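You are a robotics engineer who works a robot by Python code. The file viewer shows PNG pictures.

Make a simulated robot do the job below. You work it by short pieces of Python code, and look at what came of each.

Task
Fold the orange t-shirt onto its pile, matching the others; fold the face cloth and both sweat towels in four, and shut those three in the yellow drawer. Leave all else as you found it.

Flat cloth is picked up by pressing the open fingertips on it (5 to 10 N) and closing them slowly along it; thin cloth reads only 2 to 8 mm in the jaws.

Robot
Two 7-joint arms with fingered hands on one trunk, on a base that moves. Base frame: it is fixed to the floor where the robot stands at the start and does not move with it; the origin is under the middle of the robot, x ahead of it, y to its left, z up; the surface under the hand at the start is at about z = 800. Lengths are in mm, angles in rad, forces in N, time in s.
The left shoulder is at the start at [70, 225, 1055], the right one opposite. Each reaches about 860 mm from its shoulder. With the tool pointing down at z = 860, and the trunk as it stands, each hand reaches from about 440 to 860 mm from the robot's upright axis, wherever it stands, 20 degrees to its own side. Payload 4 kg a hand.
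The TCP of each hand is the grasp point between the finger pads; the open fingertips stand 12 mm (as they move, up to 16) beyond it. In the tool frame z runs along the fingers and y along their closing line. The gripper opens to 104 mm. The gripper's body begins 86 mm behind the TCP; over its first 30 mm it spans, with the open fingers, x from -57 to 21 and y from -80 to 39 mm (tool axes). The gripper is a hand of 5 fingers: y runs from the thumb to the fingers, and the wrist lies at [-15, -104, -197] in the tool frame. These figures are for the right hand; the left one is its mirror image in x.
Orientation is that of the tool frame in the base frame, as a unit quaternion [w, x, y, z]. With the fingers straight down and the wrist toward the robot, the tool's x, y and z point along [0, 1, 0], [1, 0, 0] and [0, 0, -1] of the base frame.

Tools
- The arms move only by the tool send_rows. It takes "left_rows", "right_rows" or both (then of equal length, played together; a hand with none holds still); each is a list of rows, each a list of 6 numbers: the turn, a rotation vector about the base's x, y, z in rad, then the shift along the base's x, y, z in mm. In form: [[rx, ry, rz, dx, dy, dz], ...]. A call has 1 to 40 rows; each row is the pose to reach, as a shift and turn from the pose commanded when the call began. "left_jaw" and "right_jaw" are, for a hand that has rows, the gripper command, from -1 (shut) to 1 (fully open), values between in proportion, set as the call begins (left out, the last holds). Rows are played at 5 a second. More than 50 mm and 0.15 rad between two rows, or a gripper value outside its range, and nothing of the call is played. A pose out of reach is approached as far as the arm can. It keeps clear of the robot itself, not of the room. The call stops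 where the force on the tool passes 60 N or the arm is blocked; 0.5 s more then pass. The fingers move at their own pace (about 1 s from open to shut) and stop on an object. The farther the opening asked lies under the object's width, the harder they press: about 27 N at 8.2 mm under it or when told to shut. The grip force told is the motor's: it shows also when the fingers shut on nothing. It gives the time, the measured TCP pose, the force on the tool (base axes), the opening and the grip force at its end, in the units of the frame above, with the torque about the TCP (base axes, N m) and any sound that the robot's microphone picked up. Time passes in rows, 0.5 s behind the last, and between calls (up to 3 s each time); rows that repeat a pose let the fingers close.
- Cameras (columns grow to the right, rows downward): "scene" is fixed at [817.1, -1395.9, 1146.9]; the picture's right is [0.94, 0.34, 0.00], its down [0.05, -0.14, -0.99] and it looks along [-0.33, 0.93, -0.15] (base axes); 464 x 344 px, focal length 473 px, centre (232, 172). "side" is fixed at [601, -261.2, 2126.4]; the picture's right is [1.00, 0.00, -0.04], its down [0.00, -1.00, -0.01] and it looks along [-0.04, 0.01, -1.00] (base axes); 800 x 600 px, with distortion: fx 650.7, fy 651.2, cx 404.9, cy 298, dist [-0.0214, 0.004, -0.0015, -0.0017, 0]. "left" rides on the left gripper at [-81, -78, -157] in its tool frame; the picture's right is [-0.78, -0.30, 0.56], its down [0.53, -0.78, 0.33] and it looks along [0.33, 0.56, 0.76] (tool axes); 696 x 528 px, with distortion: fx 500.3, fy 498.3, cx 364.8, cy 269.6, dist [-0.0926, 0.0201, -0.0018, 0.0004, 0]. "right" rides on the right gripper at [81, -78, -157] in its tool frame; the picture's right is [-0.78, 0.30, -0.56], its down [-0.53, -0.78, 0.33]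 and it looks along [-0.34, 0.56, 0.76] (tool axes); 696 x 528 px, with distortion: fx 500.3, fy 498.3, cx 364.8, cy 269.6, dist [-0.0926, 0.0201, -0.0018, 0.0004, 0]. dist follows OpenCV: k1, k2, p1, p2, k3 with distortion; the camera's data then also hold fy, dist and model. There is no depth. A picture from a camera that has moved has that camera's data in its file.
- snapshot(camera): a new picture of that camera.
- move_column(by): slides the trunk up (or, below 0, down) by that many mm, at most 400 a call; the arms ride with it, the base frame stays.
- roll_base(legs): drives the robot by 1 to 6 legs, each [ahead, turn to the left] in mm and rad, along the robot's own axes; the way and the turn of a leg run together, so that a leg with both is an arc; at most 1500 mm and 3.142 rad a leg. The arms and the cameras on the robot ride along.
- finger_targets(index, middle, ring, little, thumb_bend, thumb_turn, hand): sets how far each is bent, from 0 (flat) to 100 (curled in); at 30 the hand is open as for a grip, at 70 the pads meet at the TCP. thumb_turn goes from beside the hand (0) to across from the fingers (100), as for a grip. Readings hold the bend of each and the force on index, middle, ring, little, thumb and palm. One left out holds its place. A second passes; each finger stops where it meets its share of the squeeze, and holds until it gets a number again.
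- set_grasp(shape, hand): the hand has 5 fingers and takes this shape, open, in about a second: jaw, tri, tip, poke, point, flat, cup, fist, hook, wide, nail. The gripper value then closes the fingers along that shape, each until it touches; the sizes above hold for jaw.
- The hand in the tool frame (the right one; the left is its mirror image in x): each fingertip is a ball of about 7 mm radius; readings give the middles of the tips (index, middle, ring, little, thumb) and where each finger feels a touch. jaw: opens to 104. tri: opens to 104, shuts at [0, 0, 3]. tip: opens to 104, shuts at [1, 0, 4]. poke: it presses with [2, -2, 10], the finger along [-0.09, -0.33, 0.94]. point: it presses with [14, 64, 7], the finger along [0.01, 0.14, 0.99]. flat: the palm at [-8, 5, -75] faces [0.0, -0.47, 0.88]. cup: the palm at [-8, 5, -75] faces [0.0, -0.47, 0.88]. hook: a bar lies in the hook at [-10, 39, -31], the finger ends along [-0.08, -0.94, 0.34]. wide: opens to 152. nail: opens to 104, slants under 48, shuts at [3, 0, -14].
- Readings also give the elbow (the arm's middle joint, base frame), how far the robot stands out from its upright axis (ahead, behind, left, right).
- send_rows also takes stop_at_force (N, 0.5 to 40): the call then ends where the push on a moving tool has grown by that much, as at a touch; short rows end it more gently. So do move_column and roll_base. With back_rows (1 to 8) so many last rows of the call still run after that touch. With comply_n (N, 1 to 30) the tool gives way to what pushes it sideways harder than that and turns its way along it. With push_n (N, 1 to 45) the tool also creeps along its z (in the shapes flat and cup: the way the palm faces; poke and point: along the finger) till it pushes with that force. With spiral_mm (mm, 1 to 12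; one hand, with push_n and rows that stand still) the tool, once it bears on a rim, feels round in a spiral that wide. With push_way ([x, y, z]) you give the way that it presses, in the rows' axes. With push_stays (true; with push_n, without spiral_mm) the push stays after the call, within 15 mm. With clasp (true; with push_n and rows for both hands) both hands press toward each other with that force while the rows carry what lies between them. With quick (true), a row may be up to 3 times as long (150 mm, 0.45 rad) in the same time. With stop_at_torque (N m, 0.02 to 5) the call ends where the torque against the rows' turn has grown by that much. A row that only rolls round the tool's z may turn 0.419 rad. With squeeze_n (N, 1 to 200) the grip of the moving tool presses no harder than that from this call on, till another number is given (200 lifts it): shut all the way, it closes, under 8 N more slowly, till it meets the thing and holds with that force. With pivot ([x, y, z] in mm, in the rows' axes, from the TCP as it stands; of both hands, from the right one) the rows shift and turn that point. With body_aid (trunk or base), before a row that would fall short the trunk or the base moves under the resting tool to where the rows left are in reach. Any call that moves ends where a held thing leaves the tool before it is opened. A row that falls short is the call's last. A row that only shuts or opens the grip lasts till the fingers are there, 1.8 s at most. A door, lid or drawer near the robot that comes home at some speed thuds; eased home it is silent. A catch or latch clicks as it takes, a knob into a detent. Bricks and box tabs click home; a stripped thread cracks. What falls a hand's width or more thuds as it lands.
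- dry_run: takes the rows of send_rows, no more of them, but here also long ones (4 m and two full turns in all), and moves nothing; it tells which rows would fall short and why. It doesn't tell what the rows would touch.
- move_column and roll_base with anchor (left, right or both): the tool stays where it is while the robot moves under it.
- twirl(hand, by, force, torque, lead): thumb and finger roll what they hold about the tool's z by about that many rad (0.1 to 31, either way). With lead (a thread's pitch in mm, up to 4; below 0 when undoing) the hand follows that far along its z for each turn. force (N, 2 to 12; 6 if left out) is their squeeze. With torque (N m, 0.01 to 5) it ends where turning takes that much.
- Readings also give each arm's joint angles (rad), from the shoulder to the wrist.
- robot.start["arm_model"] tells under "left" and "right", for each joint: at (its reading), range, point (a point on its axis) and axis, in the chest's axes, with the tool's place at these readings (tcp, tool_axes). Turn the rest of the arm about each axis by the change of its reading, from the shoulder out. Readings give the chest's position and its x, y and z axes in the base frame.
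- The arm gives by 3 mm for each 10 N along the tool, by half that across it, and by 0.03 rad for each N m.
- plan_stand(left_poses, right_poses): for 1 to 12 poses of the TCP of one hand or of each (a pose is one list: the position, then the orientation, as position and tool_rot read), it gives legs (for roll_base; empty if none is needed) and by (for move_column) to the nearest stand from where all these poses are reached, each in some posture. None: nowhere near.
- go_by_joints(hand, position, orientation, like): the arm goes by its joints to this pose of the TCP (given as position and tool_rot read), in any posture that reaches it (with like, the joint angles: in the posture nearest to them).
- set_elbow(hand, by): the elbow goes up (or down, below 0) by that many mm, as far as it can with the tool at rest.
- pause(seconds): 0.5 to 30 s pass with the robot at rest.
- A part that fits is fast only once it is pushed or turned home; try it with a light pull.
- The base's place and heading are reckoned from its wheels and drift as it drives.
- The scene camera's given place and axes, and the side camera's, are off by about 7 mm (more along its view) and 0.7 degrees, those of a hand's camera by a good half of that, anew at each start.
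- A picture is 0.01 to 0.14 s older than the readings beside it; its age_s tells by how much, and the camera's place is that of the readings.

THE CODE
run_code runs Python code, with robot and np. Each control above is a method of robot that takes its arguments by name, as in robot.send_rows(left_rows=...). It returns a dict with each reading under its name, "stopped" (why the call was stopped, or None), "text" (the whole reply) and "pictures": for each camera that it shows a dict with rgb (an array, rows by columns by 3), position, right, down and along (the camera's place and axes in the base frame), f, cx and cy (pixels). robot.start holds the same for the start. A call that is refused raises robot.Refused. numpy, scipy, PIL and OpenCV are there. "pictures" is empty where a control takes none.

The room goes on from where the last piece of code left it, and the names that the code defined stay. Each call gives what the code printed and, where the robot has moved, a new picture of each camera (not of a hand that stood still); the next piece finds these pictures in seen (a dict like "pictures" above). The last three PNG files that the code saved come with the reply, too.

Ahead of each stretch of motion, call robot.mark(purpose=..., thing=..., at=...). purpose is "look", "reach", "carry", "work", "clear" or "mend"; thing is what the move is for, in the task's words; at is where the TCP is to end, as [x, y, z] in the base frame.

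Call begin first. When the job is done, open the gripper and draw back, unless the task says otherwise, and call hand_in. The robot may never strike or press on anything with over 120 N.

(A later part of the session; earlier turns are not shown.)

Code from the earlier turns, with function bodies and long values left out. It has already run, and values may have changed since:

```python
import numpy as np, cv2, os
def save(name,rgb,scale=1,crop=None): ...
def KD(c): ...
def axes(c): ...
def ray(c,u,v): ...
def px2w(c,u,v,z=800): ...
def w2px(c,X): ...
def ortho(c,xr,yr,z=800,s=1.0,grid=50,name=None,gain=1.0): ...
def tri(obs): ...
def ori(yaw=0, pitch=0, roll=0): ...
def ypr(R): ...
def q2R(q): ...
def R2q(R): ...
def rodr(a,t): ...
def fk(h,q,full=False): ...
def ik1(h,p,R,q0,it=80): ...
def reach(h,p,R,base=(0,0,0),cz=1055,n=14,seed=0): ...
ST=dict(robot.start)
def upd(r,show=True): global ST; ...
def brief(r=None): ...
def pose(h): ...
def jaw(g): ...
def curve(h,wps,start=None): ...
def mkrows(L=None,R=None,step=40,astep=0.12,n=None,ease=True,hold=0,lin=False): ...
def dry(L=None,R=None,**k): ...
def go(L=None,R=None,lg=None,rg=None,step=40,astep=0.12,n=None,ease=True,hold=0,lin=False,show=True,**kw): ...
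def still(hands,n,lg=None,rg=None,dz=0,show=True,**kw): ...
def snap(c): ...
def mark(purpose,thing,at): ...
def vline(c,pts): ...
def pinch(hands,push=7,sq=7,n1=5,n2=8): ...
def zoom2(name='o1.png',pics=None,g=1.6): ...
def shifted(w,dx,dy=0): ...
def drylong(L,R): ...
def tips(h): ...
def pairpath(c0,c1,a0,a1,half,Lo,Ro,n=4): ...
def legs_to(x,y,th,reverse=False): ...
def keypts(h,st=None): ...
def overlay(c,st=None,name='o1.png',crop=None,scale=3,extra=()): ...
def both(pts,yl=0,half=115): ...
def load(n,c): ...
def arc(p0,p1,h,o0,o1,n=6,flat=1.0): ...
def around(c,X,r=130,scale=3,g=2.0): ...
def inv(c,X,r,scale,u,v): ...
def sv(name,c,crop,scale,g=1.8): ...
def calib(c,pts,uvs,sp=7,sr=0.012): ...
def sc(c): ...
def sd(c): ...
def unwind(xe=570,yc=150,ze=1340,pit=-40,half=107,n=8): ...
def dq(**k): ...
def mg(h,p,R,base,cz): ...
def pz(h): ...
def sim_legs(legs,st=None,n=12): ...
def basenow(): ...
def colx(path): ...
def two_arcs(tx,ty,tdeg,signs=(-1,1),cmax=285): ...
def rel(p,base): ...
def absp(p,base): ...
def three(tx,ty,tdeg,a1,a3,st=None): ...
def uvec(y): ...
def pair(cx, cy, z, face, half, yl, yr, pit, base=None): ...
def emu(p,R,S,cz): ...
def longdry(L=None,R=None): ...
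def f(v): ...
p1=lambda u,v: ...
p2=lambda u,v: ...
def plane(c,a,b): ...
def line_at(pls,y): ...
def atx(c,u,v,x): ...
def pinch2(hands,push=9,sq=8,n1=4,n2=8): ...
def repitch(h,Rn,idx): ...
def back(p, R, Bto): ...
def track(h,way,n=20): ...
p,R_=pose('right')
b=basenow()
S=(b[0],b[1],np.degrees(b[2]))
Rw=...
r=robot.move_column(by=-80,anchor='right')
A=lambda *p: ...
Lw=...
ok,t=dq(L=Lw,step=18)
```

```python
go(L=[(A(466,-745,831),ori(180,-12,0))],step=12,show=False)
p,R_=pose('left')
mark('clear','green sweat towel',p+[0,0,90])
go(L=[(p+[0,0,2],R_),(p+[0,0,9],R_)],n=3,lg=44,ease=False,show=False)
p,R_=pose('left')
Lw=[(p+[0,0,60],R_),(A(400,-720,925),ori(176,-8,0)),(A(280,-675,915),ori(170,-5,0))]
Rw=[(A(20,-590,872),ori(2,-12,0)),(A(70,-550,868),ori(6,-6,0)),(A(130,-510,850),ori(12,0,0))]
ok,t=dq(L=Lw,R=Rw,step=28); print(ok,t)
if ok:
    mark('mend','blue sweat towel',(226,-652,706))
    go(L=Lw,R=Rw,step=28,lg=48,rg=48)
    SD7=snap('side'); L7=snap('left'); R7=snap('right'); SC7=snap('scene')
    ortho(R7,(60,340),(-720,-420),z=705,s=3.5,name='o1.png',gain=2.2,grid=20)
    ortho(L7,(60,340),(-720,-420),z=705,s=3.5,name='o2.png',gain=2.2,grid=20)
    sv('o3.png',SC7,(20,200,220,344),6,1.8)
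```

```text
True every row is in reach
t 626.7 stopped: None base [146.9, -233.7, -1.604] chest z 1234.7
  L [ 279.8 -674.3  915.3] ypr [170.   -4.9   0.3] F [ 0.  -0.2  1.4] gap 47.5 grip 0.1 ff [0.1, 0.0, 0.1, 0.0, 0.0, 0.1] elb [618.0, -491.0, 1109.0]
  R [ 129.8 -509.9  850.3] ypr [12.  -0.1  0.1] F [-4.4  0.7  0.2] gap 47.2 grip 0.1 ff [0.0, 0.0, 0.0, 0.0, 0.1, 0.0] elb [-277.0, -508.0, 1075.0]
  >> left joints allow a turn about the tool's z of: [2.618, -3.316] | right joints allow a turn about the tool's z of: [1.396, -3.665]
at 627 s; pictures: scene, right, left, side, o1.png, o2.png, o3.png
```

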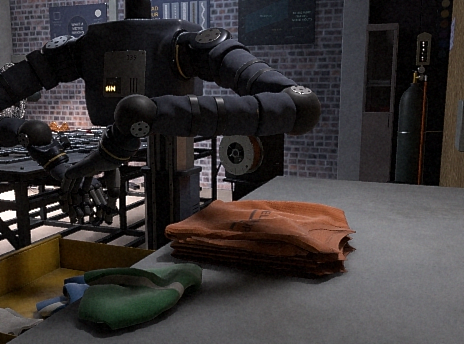

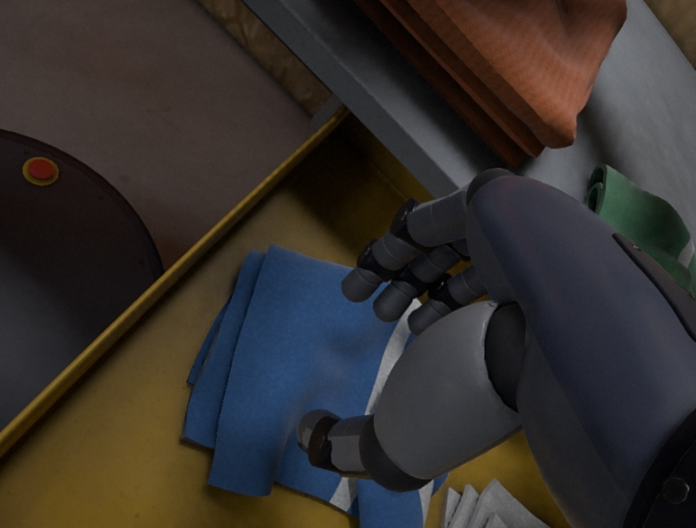

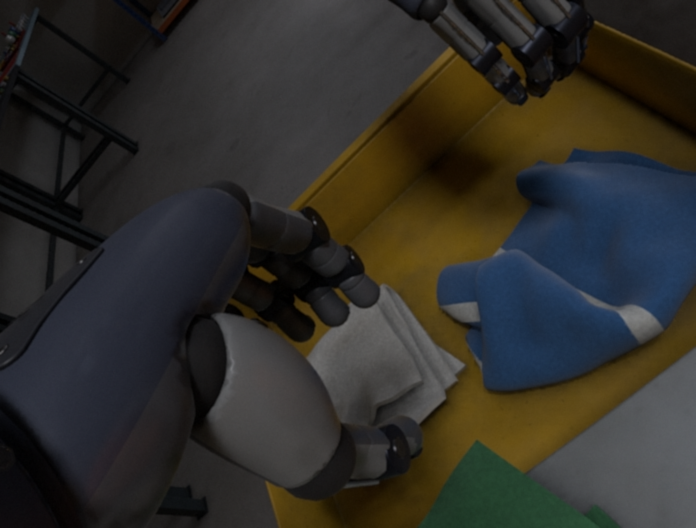

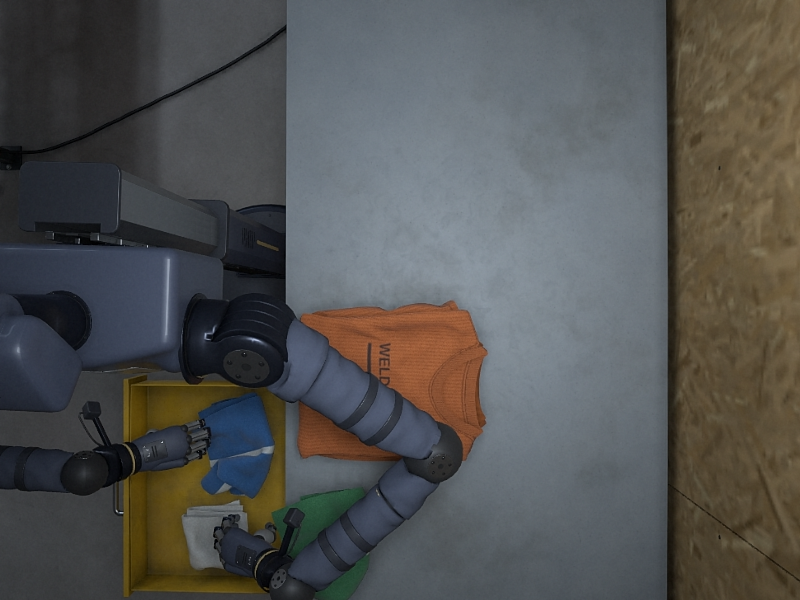

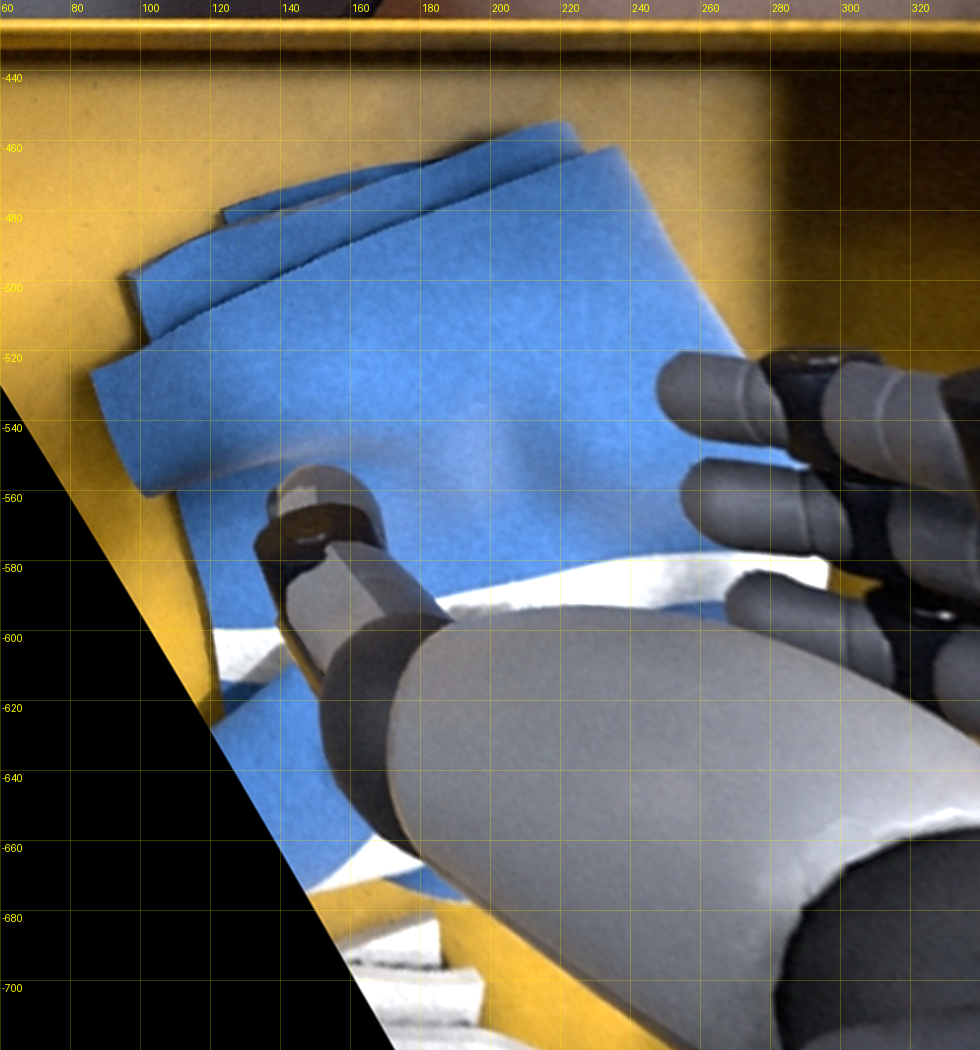

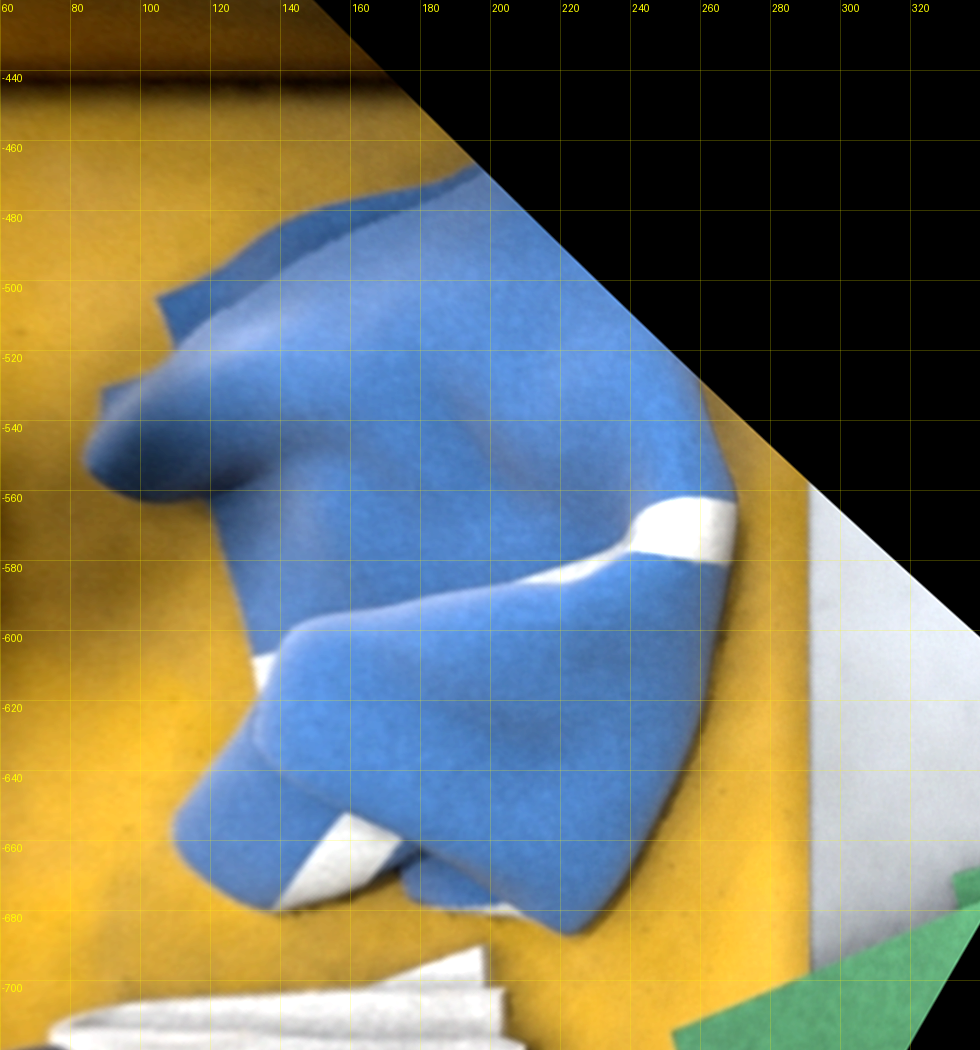

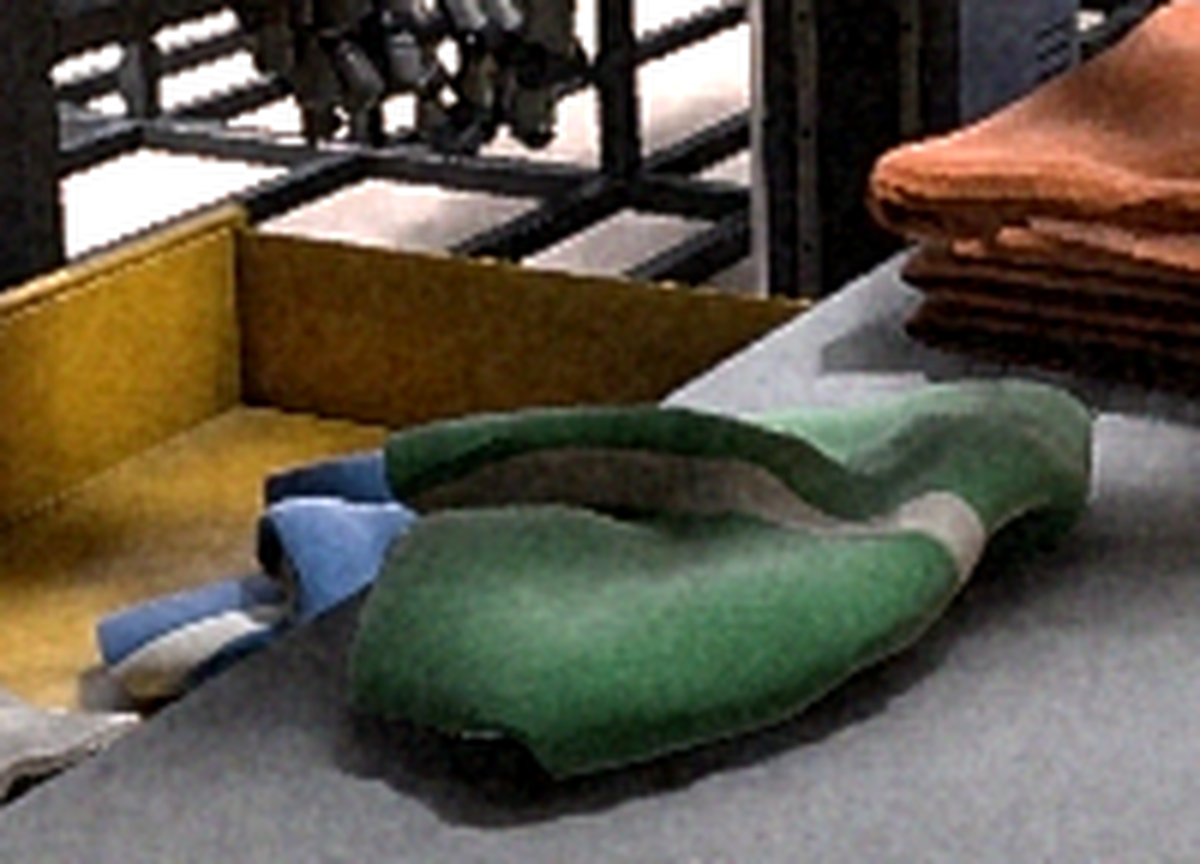

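```python
Lt=(A(226,-647,718),ori(152,-3,0)); Rt=(A(226,-494,718),ori(20,6,0))
Lw=[(A(235,-655,860),ori(158,0,0)),(A(224,-647,780),ori(152,-1,0)),Lt]
Rw=[(A(190,-498,815),ori(17,3,0)),(A(224,-494,765),ori(20,6,0)),Rt]
ok,t=dq(L=Lw,R=Rw,step=18); print(ok,t)
print(track('left',Lw,6))
if ok:
    mark('mend','blue sweat towel',Lt[0])
    go(L=Lw[:2],R=Rw[:2],step=22)
    c=snap('scene'); sv('o3.png',c,(20,150,240,344),5,1.8)
    overlay(sd(snap('side')),name='o1.png',crop=(130,370,400,600),scale=4)
```

```text
True every row is in reach
[([0.9, 0.75, -1.23, 1.77, 1.64, -1.19, -1.1], [574.0, -522.0, 1081.0]), ([0.8, 0.64, -1.29, 1.58, 1.62, -1.14, -1.33], [546.0, -520.0, 1047.0]), ([0.72, 0.57, -1.29, 1.38, 1.66, -1.09, -1.52], [527.0, -511.0, 1022.0])]
t 629.2 stopped: None base [146.9, -233.7, -1.604] chest z 1234.5
  L [ 224.5 -646.9  780.1] ypr [152.3  -1.3   0.3] F [-3.2 -1.   1. ] gap 47.5 grip 0.2 ff [0.0, 0.0, 0.1, 0.0, 0.0, 0.0] elb [548.0, -519.0, 1047.0]
  R [ 224.7 -493.4  764. ] ypr [20.   5.9 -0.1] F [-4.2  0.1 -0.2] gap 47.2 grip 0.0 ff [0.0, 0.0, 0.0, 0.0, 0.0, 0.1] elb [-156.0, -535.0, 1018.0]
  >> left joints allow a turn about the tool's z of: [2.443, -2.094] | right joints allow a turn about the tool's z of: [2.269, -1.745]
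at 629 s; pictures: scene, right, left, side, o3.png, o1.png
```

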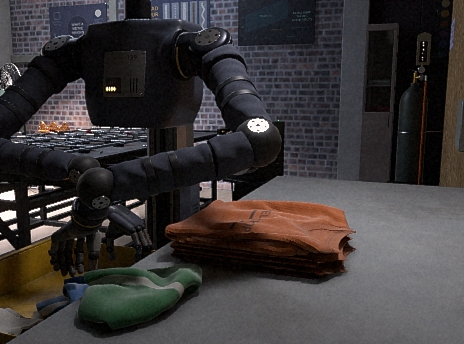

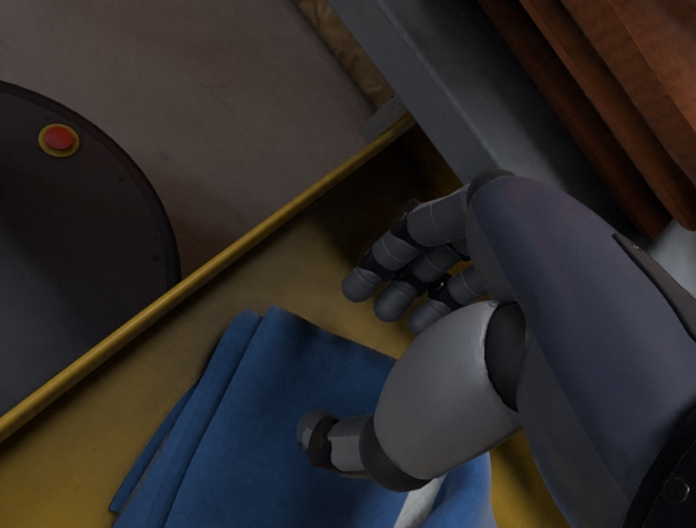

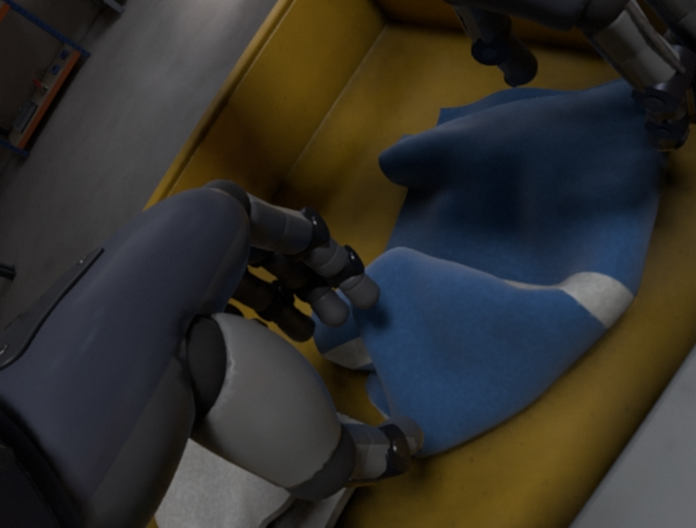

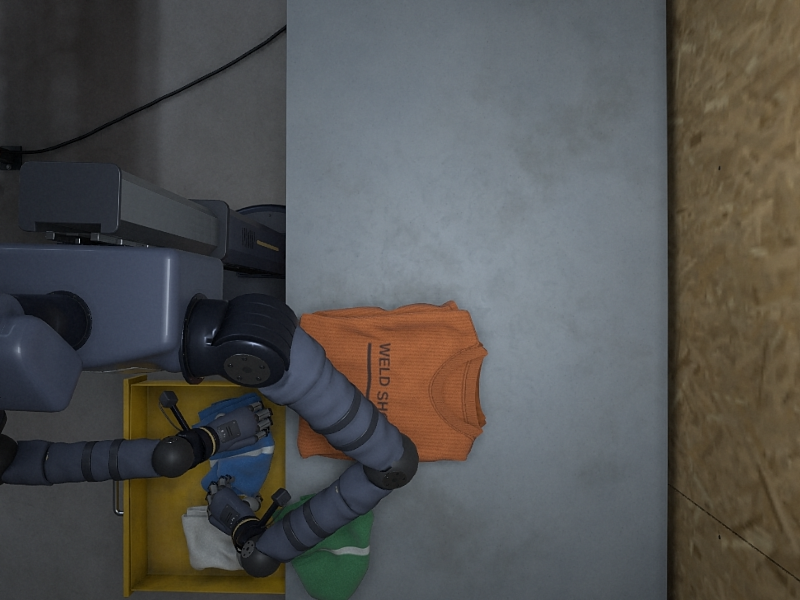

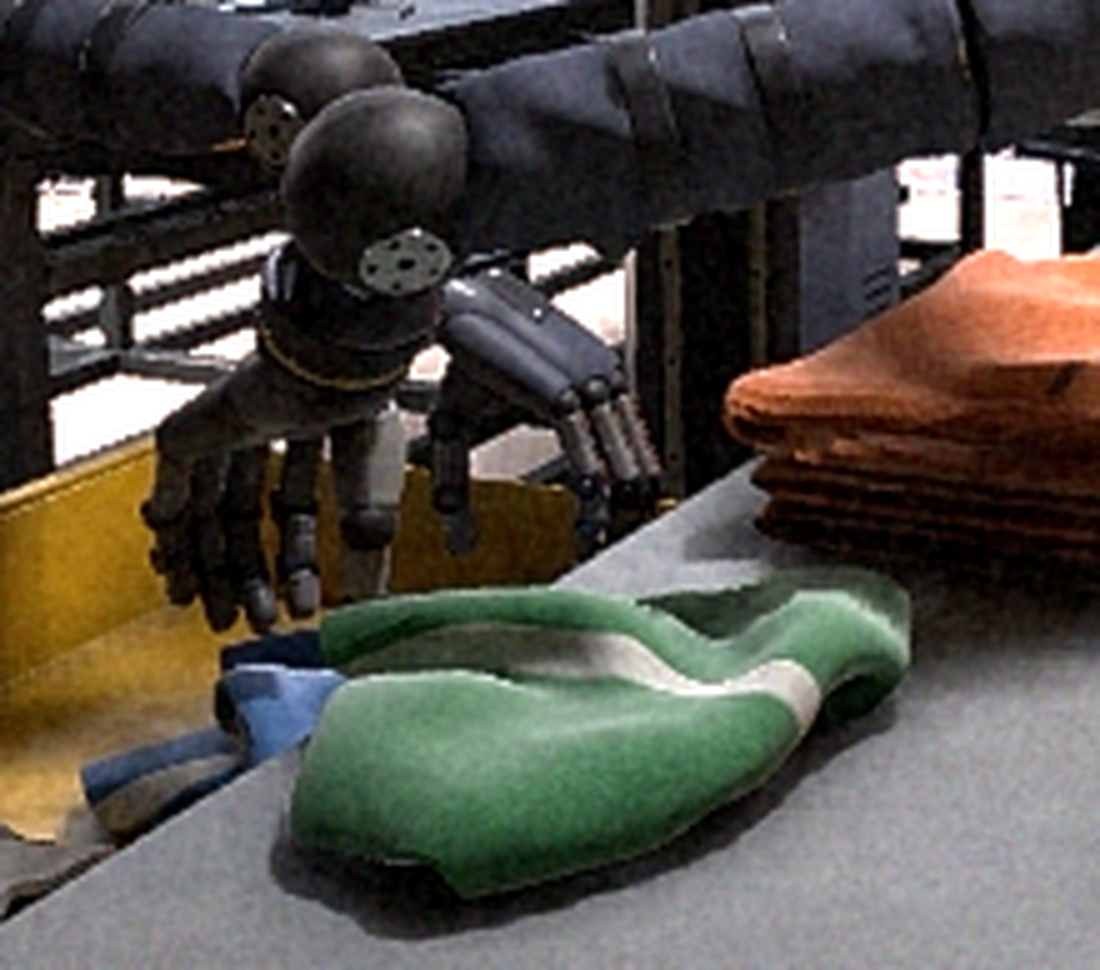

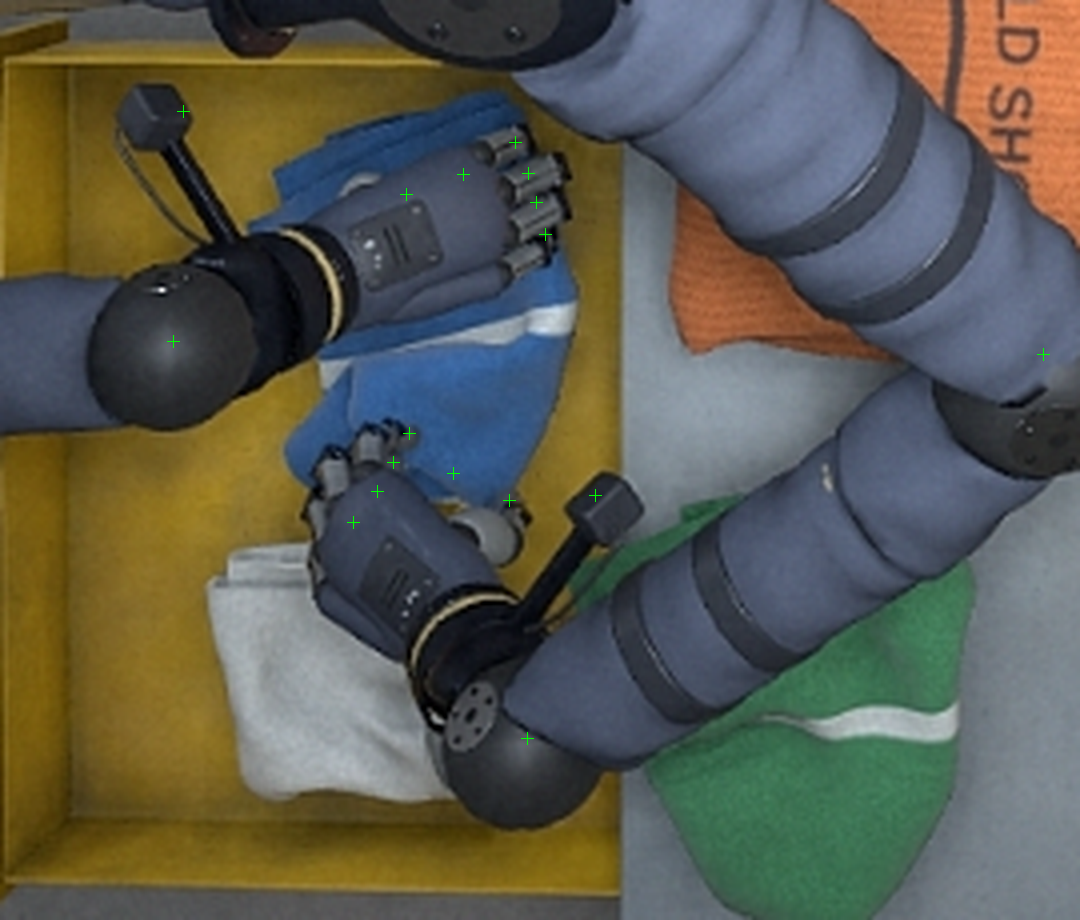

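```python
Lt=(A(226,-646,714),ori(152,-3,0)); Rt=(A(226,-494,714),ori(20,6,0))
go(L=[(A(226,-646,735),Lt[1])],R=[(A(226,-494,732),Rt[1])],step=15,show=False)
go(L=[Lt],R=[Rt],step=6,ease=False,stop_at_force=8)
print(tips('left').round(0),tips('right').round(0))
c=snap('left'); sv('o1.png',c,(200,150,696,528),2.2,2.4)
c=snap('right'); sv('o2.png',c,(100,150,596,528),2.2,2.4)
```

```text
t 632.0 stopped: None base [146.9, -233.7, -1.604] chest z 1235.1
  L [ 226.1 -645.9  715.9] ypr [151.8  -3.3   0. ] F [1.2 3.1 2.1] gap 48.0 grip 0.0 ff [0.0, 0.0, 0.1, 0.0, 0.0, 0.1] elb [525.0, -509.0, 1020.0]
  R [ 226.3 -493.4  714.4] ypr [20.1  5.9  0.2] F [-1.3 -0.6  1. ] gap 47.2 grip 0.0 ff [0.0, 0.0, 0.0, 0.0, 0.0, 0.1] elb [-146.0, -524.0, 1004.0]
  >> left joints allow a turn about the tool's z of: [2.269, -2.094] | right joints allow a turn about the tool's z of: [2.269, -1.571]
[[ 202. -626.  714.]
 [ 193. -641.  714.]
 [ 186. -655.  718.]
 [ 177. -668.  730.]
 [ 254. -661.  711.]] [[ 252. -477.  708.]
 [ 259. -493.  707.]
 [ 265. -508.  712.]
 [ 273. -523.  723.]
 [ 196. -504.  715.]]
at 632 s; pictures: scene, right, left, side, o1.png, o2.png
```

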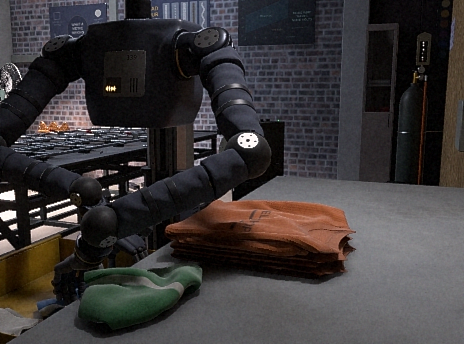

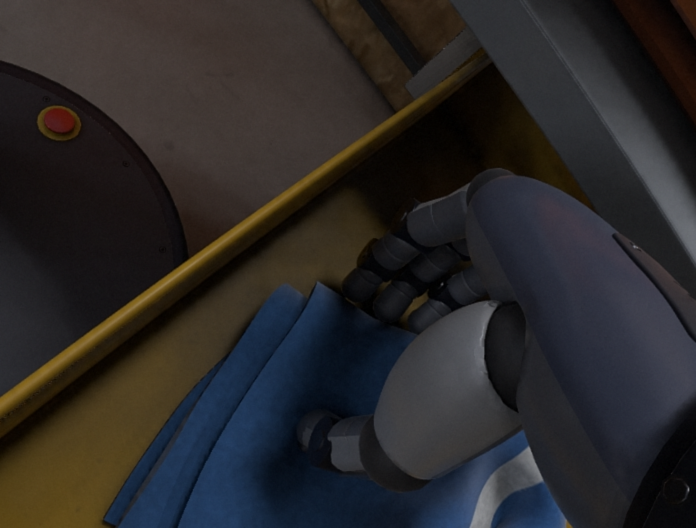

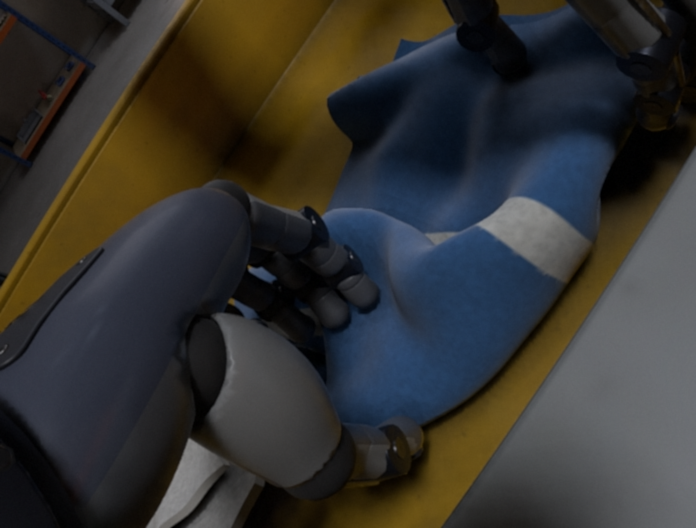

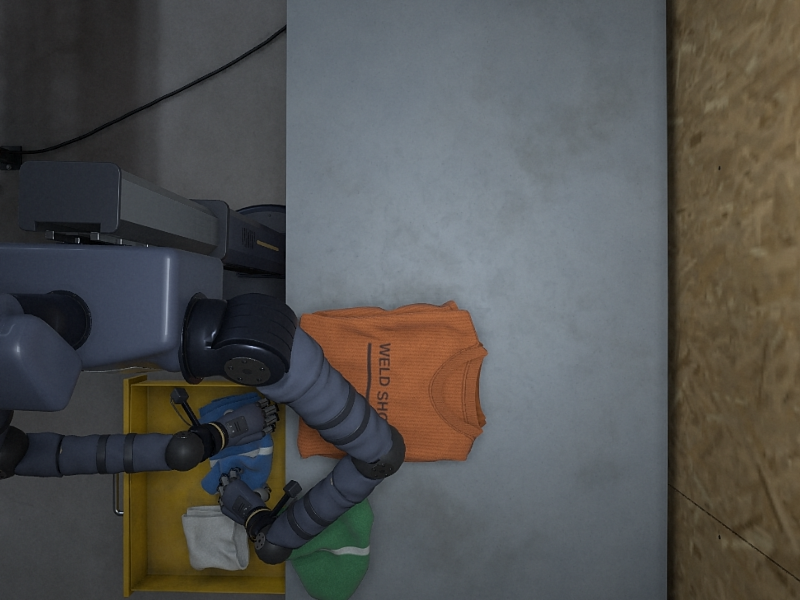

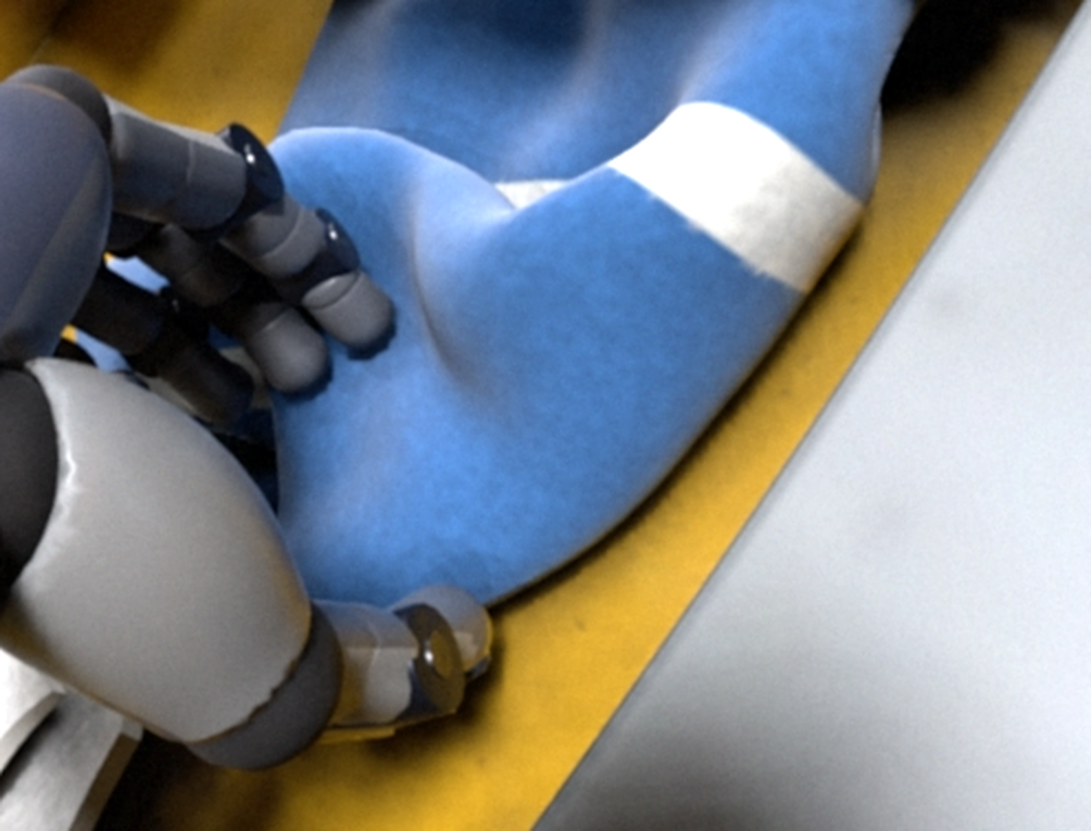

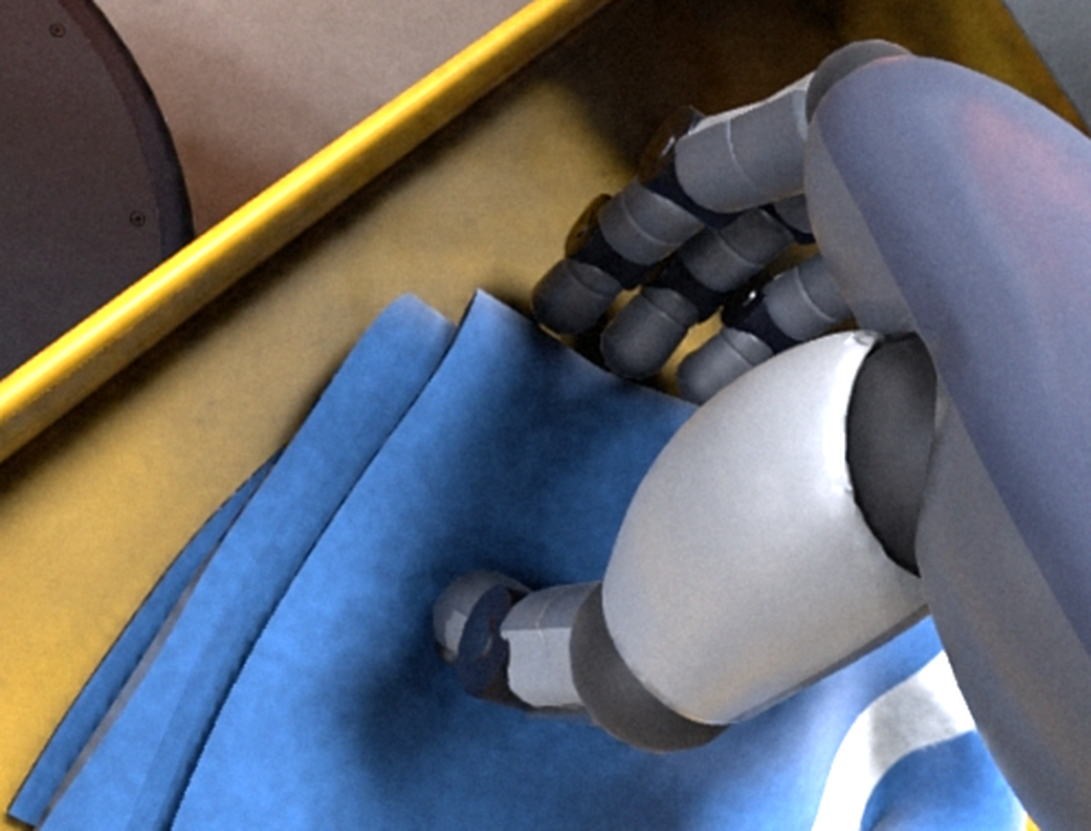

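```python
RLn=ori(152,-9,0); th=A(256,-661,707)
pL=th-RLn@A(0,-26,2.5)
print(pL)
pr,Rr=pose('right')
go(L=[(pL,RLn)],R=[(pr+[0,0,-3],Rr)],n=3,lg=38,ease=False,show=False)
print(tips('left').round(0))
pinch2(['left','right'],push=9,sq=9,n1=6,n2=8)
print(tips('left').round(0),tips('right').round(0))
pl,Rl=pose('left'); pr,Rr=pose('right')
go(L=[(pl+[-14,-6,45],ori(162,-4,0))],R=[(pr+[-10,4,45],ori(14,3,0))],step=12,lg=0,rg=0,squeeze_n=14)
print(tips('left').round(0),tips('right').round(0))
c=snap('left'); sv('o1.png',c,(200,0,696,528),1.8,2.4)
c=snap('right'); sv('o2.png',c,(0,150,596,528),2,2.4)
```

```text
[ 233.7 -649.1  713.5]
[[ 218. -634.  713.]
 [ 207. -648.  714.]
 [ 204. -664.  716.]
 [ 196. -679.  728.]
 [ 246. -655.  709.]]
  down left [ 232.3 -648.9  709.8] [710. 710. 712. 725. 703.] [0.0, 0.0, 0.0, 0.0, 0.0, 0.0]
  down right [ 227.  -492.9  705.3] [698. 698. 703. 714. 707.] [0.0, 0.0, 0.1, 0.0, 0.0, 0.1]
t 636.9 stopped: None base [146.9, -233.7, -1.604] chest z 1235.1
  L [ 231.4 -648.5  710.2] ypr [152.1  -9.3   0.4] F [2.  3.  9.2] gap 21.2 grip 9.0 ff [0.1, 0.0, 0.0, 0.1, 0.0, 0.1] elb [522.0, -503.0, 1012.0]
  R [ 227.1 -493.6  704.5] ypr [20.1  6.3  0.2] F [-2.3 -3.1  9.2] gap 6.5 grip 8.9 ff [0.0, 0.0, 0.1, 0.0, 0.1, 0.0] elb [-141.0, -522.0, 1001.0]
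  >> left joints allow a turn about the tool's z of: [1.92, -2.443] | right joints allow a turn about the tool's z of: [2.269, -1.571]
[[ 218. -637.  710.]
 [ 210. -649.  710.]
 [ 208. -667.  713.]
 [ 200. -680.  725.]
 [ 243. -654.  706.]] [[ 225. -488.  701.]
 [ 233. -504.  700.]
 [ 238. -519.  704.]
 [ 246. -533.  716.]
 [ 200. -505.  705.]]
t 638.7 stopped: None base [146.9, -233.7, -1.604] chest z 1235.0
  L [ 219.8 -655.3  750.9] ypr [162.4  -3.6  -0.3] F [-0.5  0.2 -1.6] gap 12.8 grip 14.3 ff [0.0, 0.0, 0.0, 0.1, 0.0, 0.1] elb [544.0, -503.0, 1029.0]
  R [ 216.  -490.3  745.2] ypr [14.1  2.7 -0.2] F [ 0.4 -0.5 -1.1] gap 0.5 grip 14.1 ff [0.0, 0.0, 0.0, 0.1, 0.0, 0.0] elb [-178.0, -514.0, 1006.0]
  >> left joints allow a turn about the tool's z of: [2.443, -2.094] | right joints allow a turn about the tool's z of: [2.269, -2.094]
[[ 209. -645.  747.]
 [ 205. -662.  748.]
 [ 203. -678.  751.]
 [ 198. -692.  764.]
 [ 229. -659.  749.]] [[ 215. -488.  742.]
 [ 219. -502.  740.]
 [ 223. -518.  744.]
 [ 230. -531.  757.]
 [ 194. -498.  743.]]
at 639 s; pictures: scene, right, left, side, o1.png, o2.png
```

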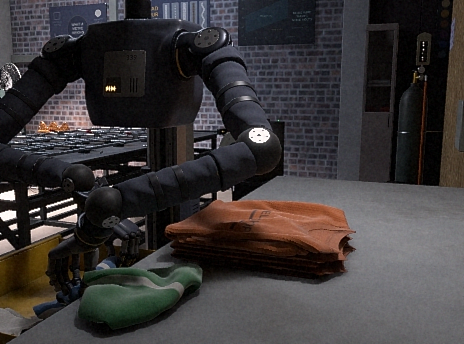

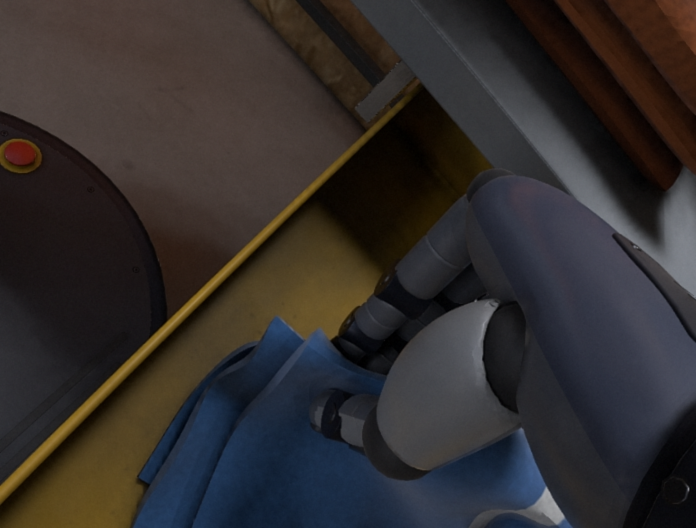

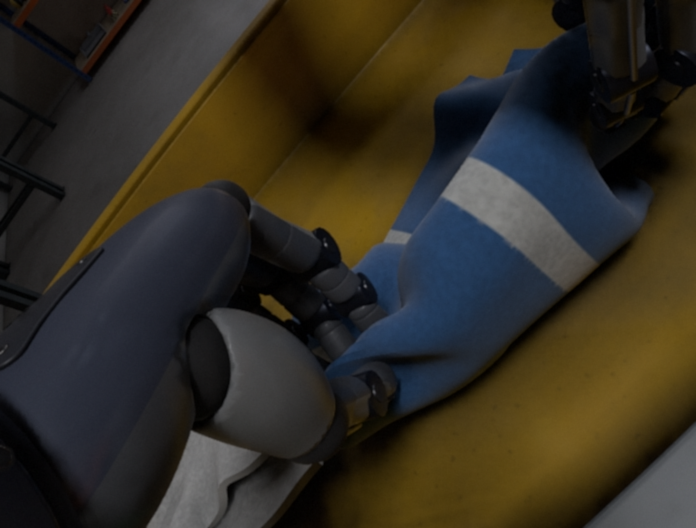

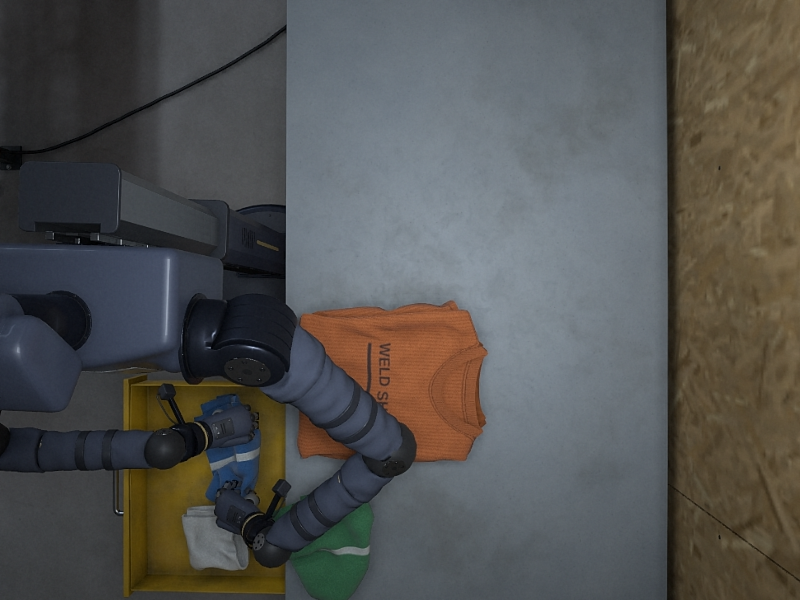

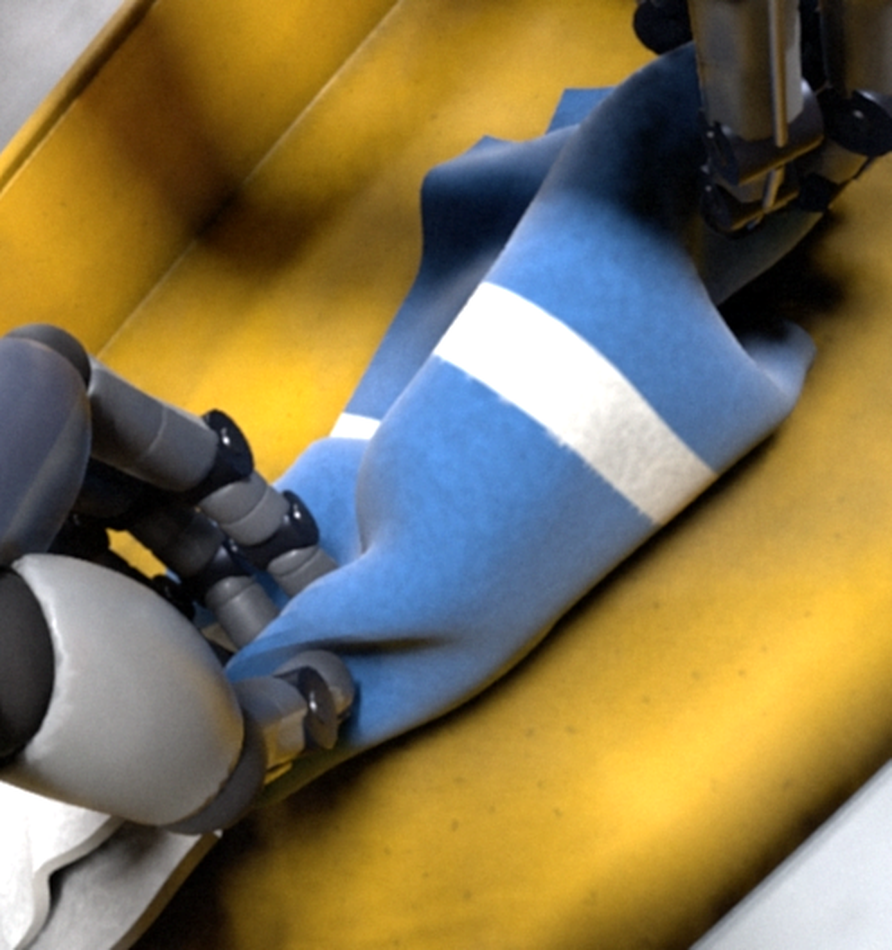

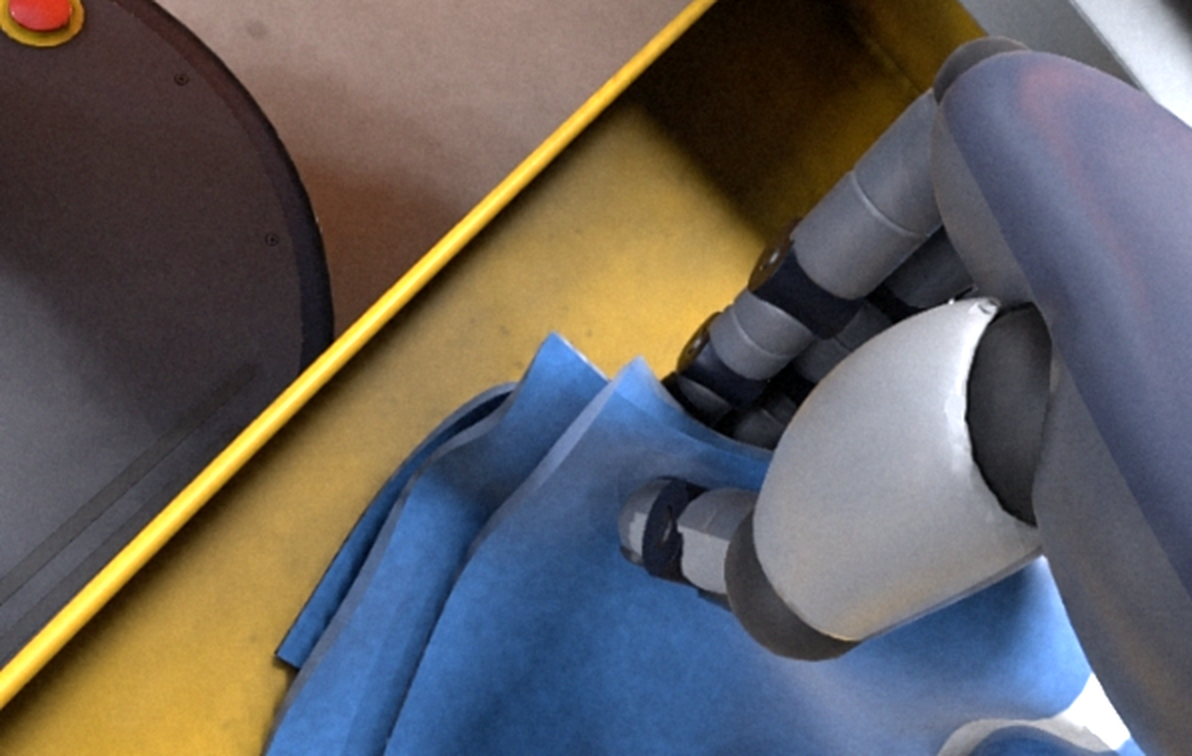

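```python
Lw=[(A(180,-662,805),ori(175,0,0)),(A(140,-664,872),ori(180,0,0))]
Rw=[(A(185,-484,803),ori(4,0,0)),(A(150,-482,870),ori(0,0,0))]
ok,t=dq(L=Lw,R=Rw,step=16); print(ok,t)
if ok:
    mark('mend','blue sweat towel',Rw[-1][0])
    go(L=Lw,R=Rw,step=16)
    print(tips('left').round(0),tips('right').round(0))
    c=snap('scene'); sv('o3.png',c,(0,190,170,344),6.5,1.8)
    c=snap('left'); sv('o1.png',c,(200,0,696,528),1.8,2.4)
    c=snap('right'); sv('o2.png',c,(0,150,596,528),2,2.4)
```

```text
True every row is in reach
t 641.6 stopped: None base [146.9, -233.7, -1.604] chest z 1234.7
  L [ 139.6 -663.2  871.8] ypr [179.8   0.2   0.2] F [ 1.6  3.3 -2.6] gap 5.5 grip 14.5 ff [0.0, 0.0, 0.0, 0.1, 0.0, 0.0] elb [524.0, -545.0, 1058.0]
  R [ 149.3 -482.2  870.4] ypr [-0.2  0.   0.2] F [ 0.9 -5.4 -2.5] gap 0.5 grip 13.9 ff [0.1, 0.0, 0.1, 0.0, 0.1, 0.1] elb [-265.0, -493.0, 1044.0]
  >> left joints allow a turn about the tool's z of: [2.793, -1.92] | right joints allow a turn about the tool's z of: [0.698, -3.491]
[[ 129. -657.  868.]
 [ 129. -675.  868.]
 [ 135. -690.  872.]
 [ 133. -706.  883.]
 [ 149. -667.  870.]] [[ 149. -479.  867.]
 [ 149. -495.  865.]
 [ 150. -511.  869.]
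 [ 152. -525.  882.]
 [ 126. -485.  867.]]
at 643 s; pictures: scene, right, left, side, o3.png, o1.png, o2.png
```

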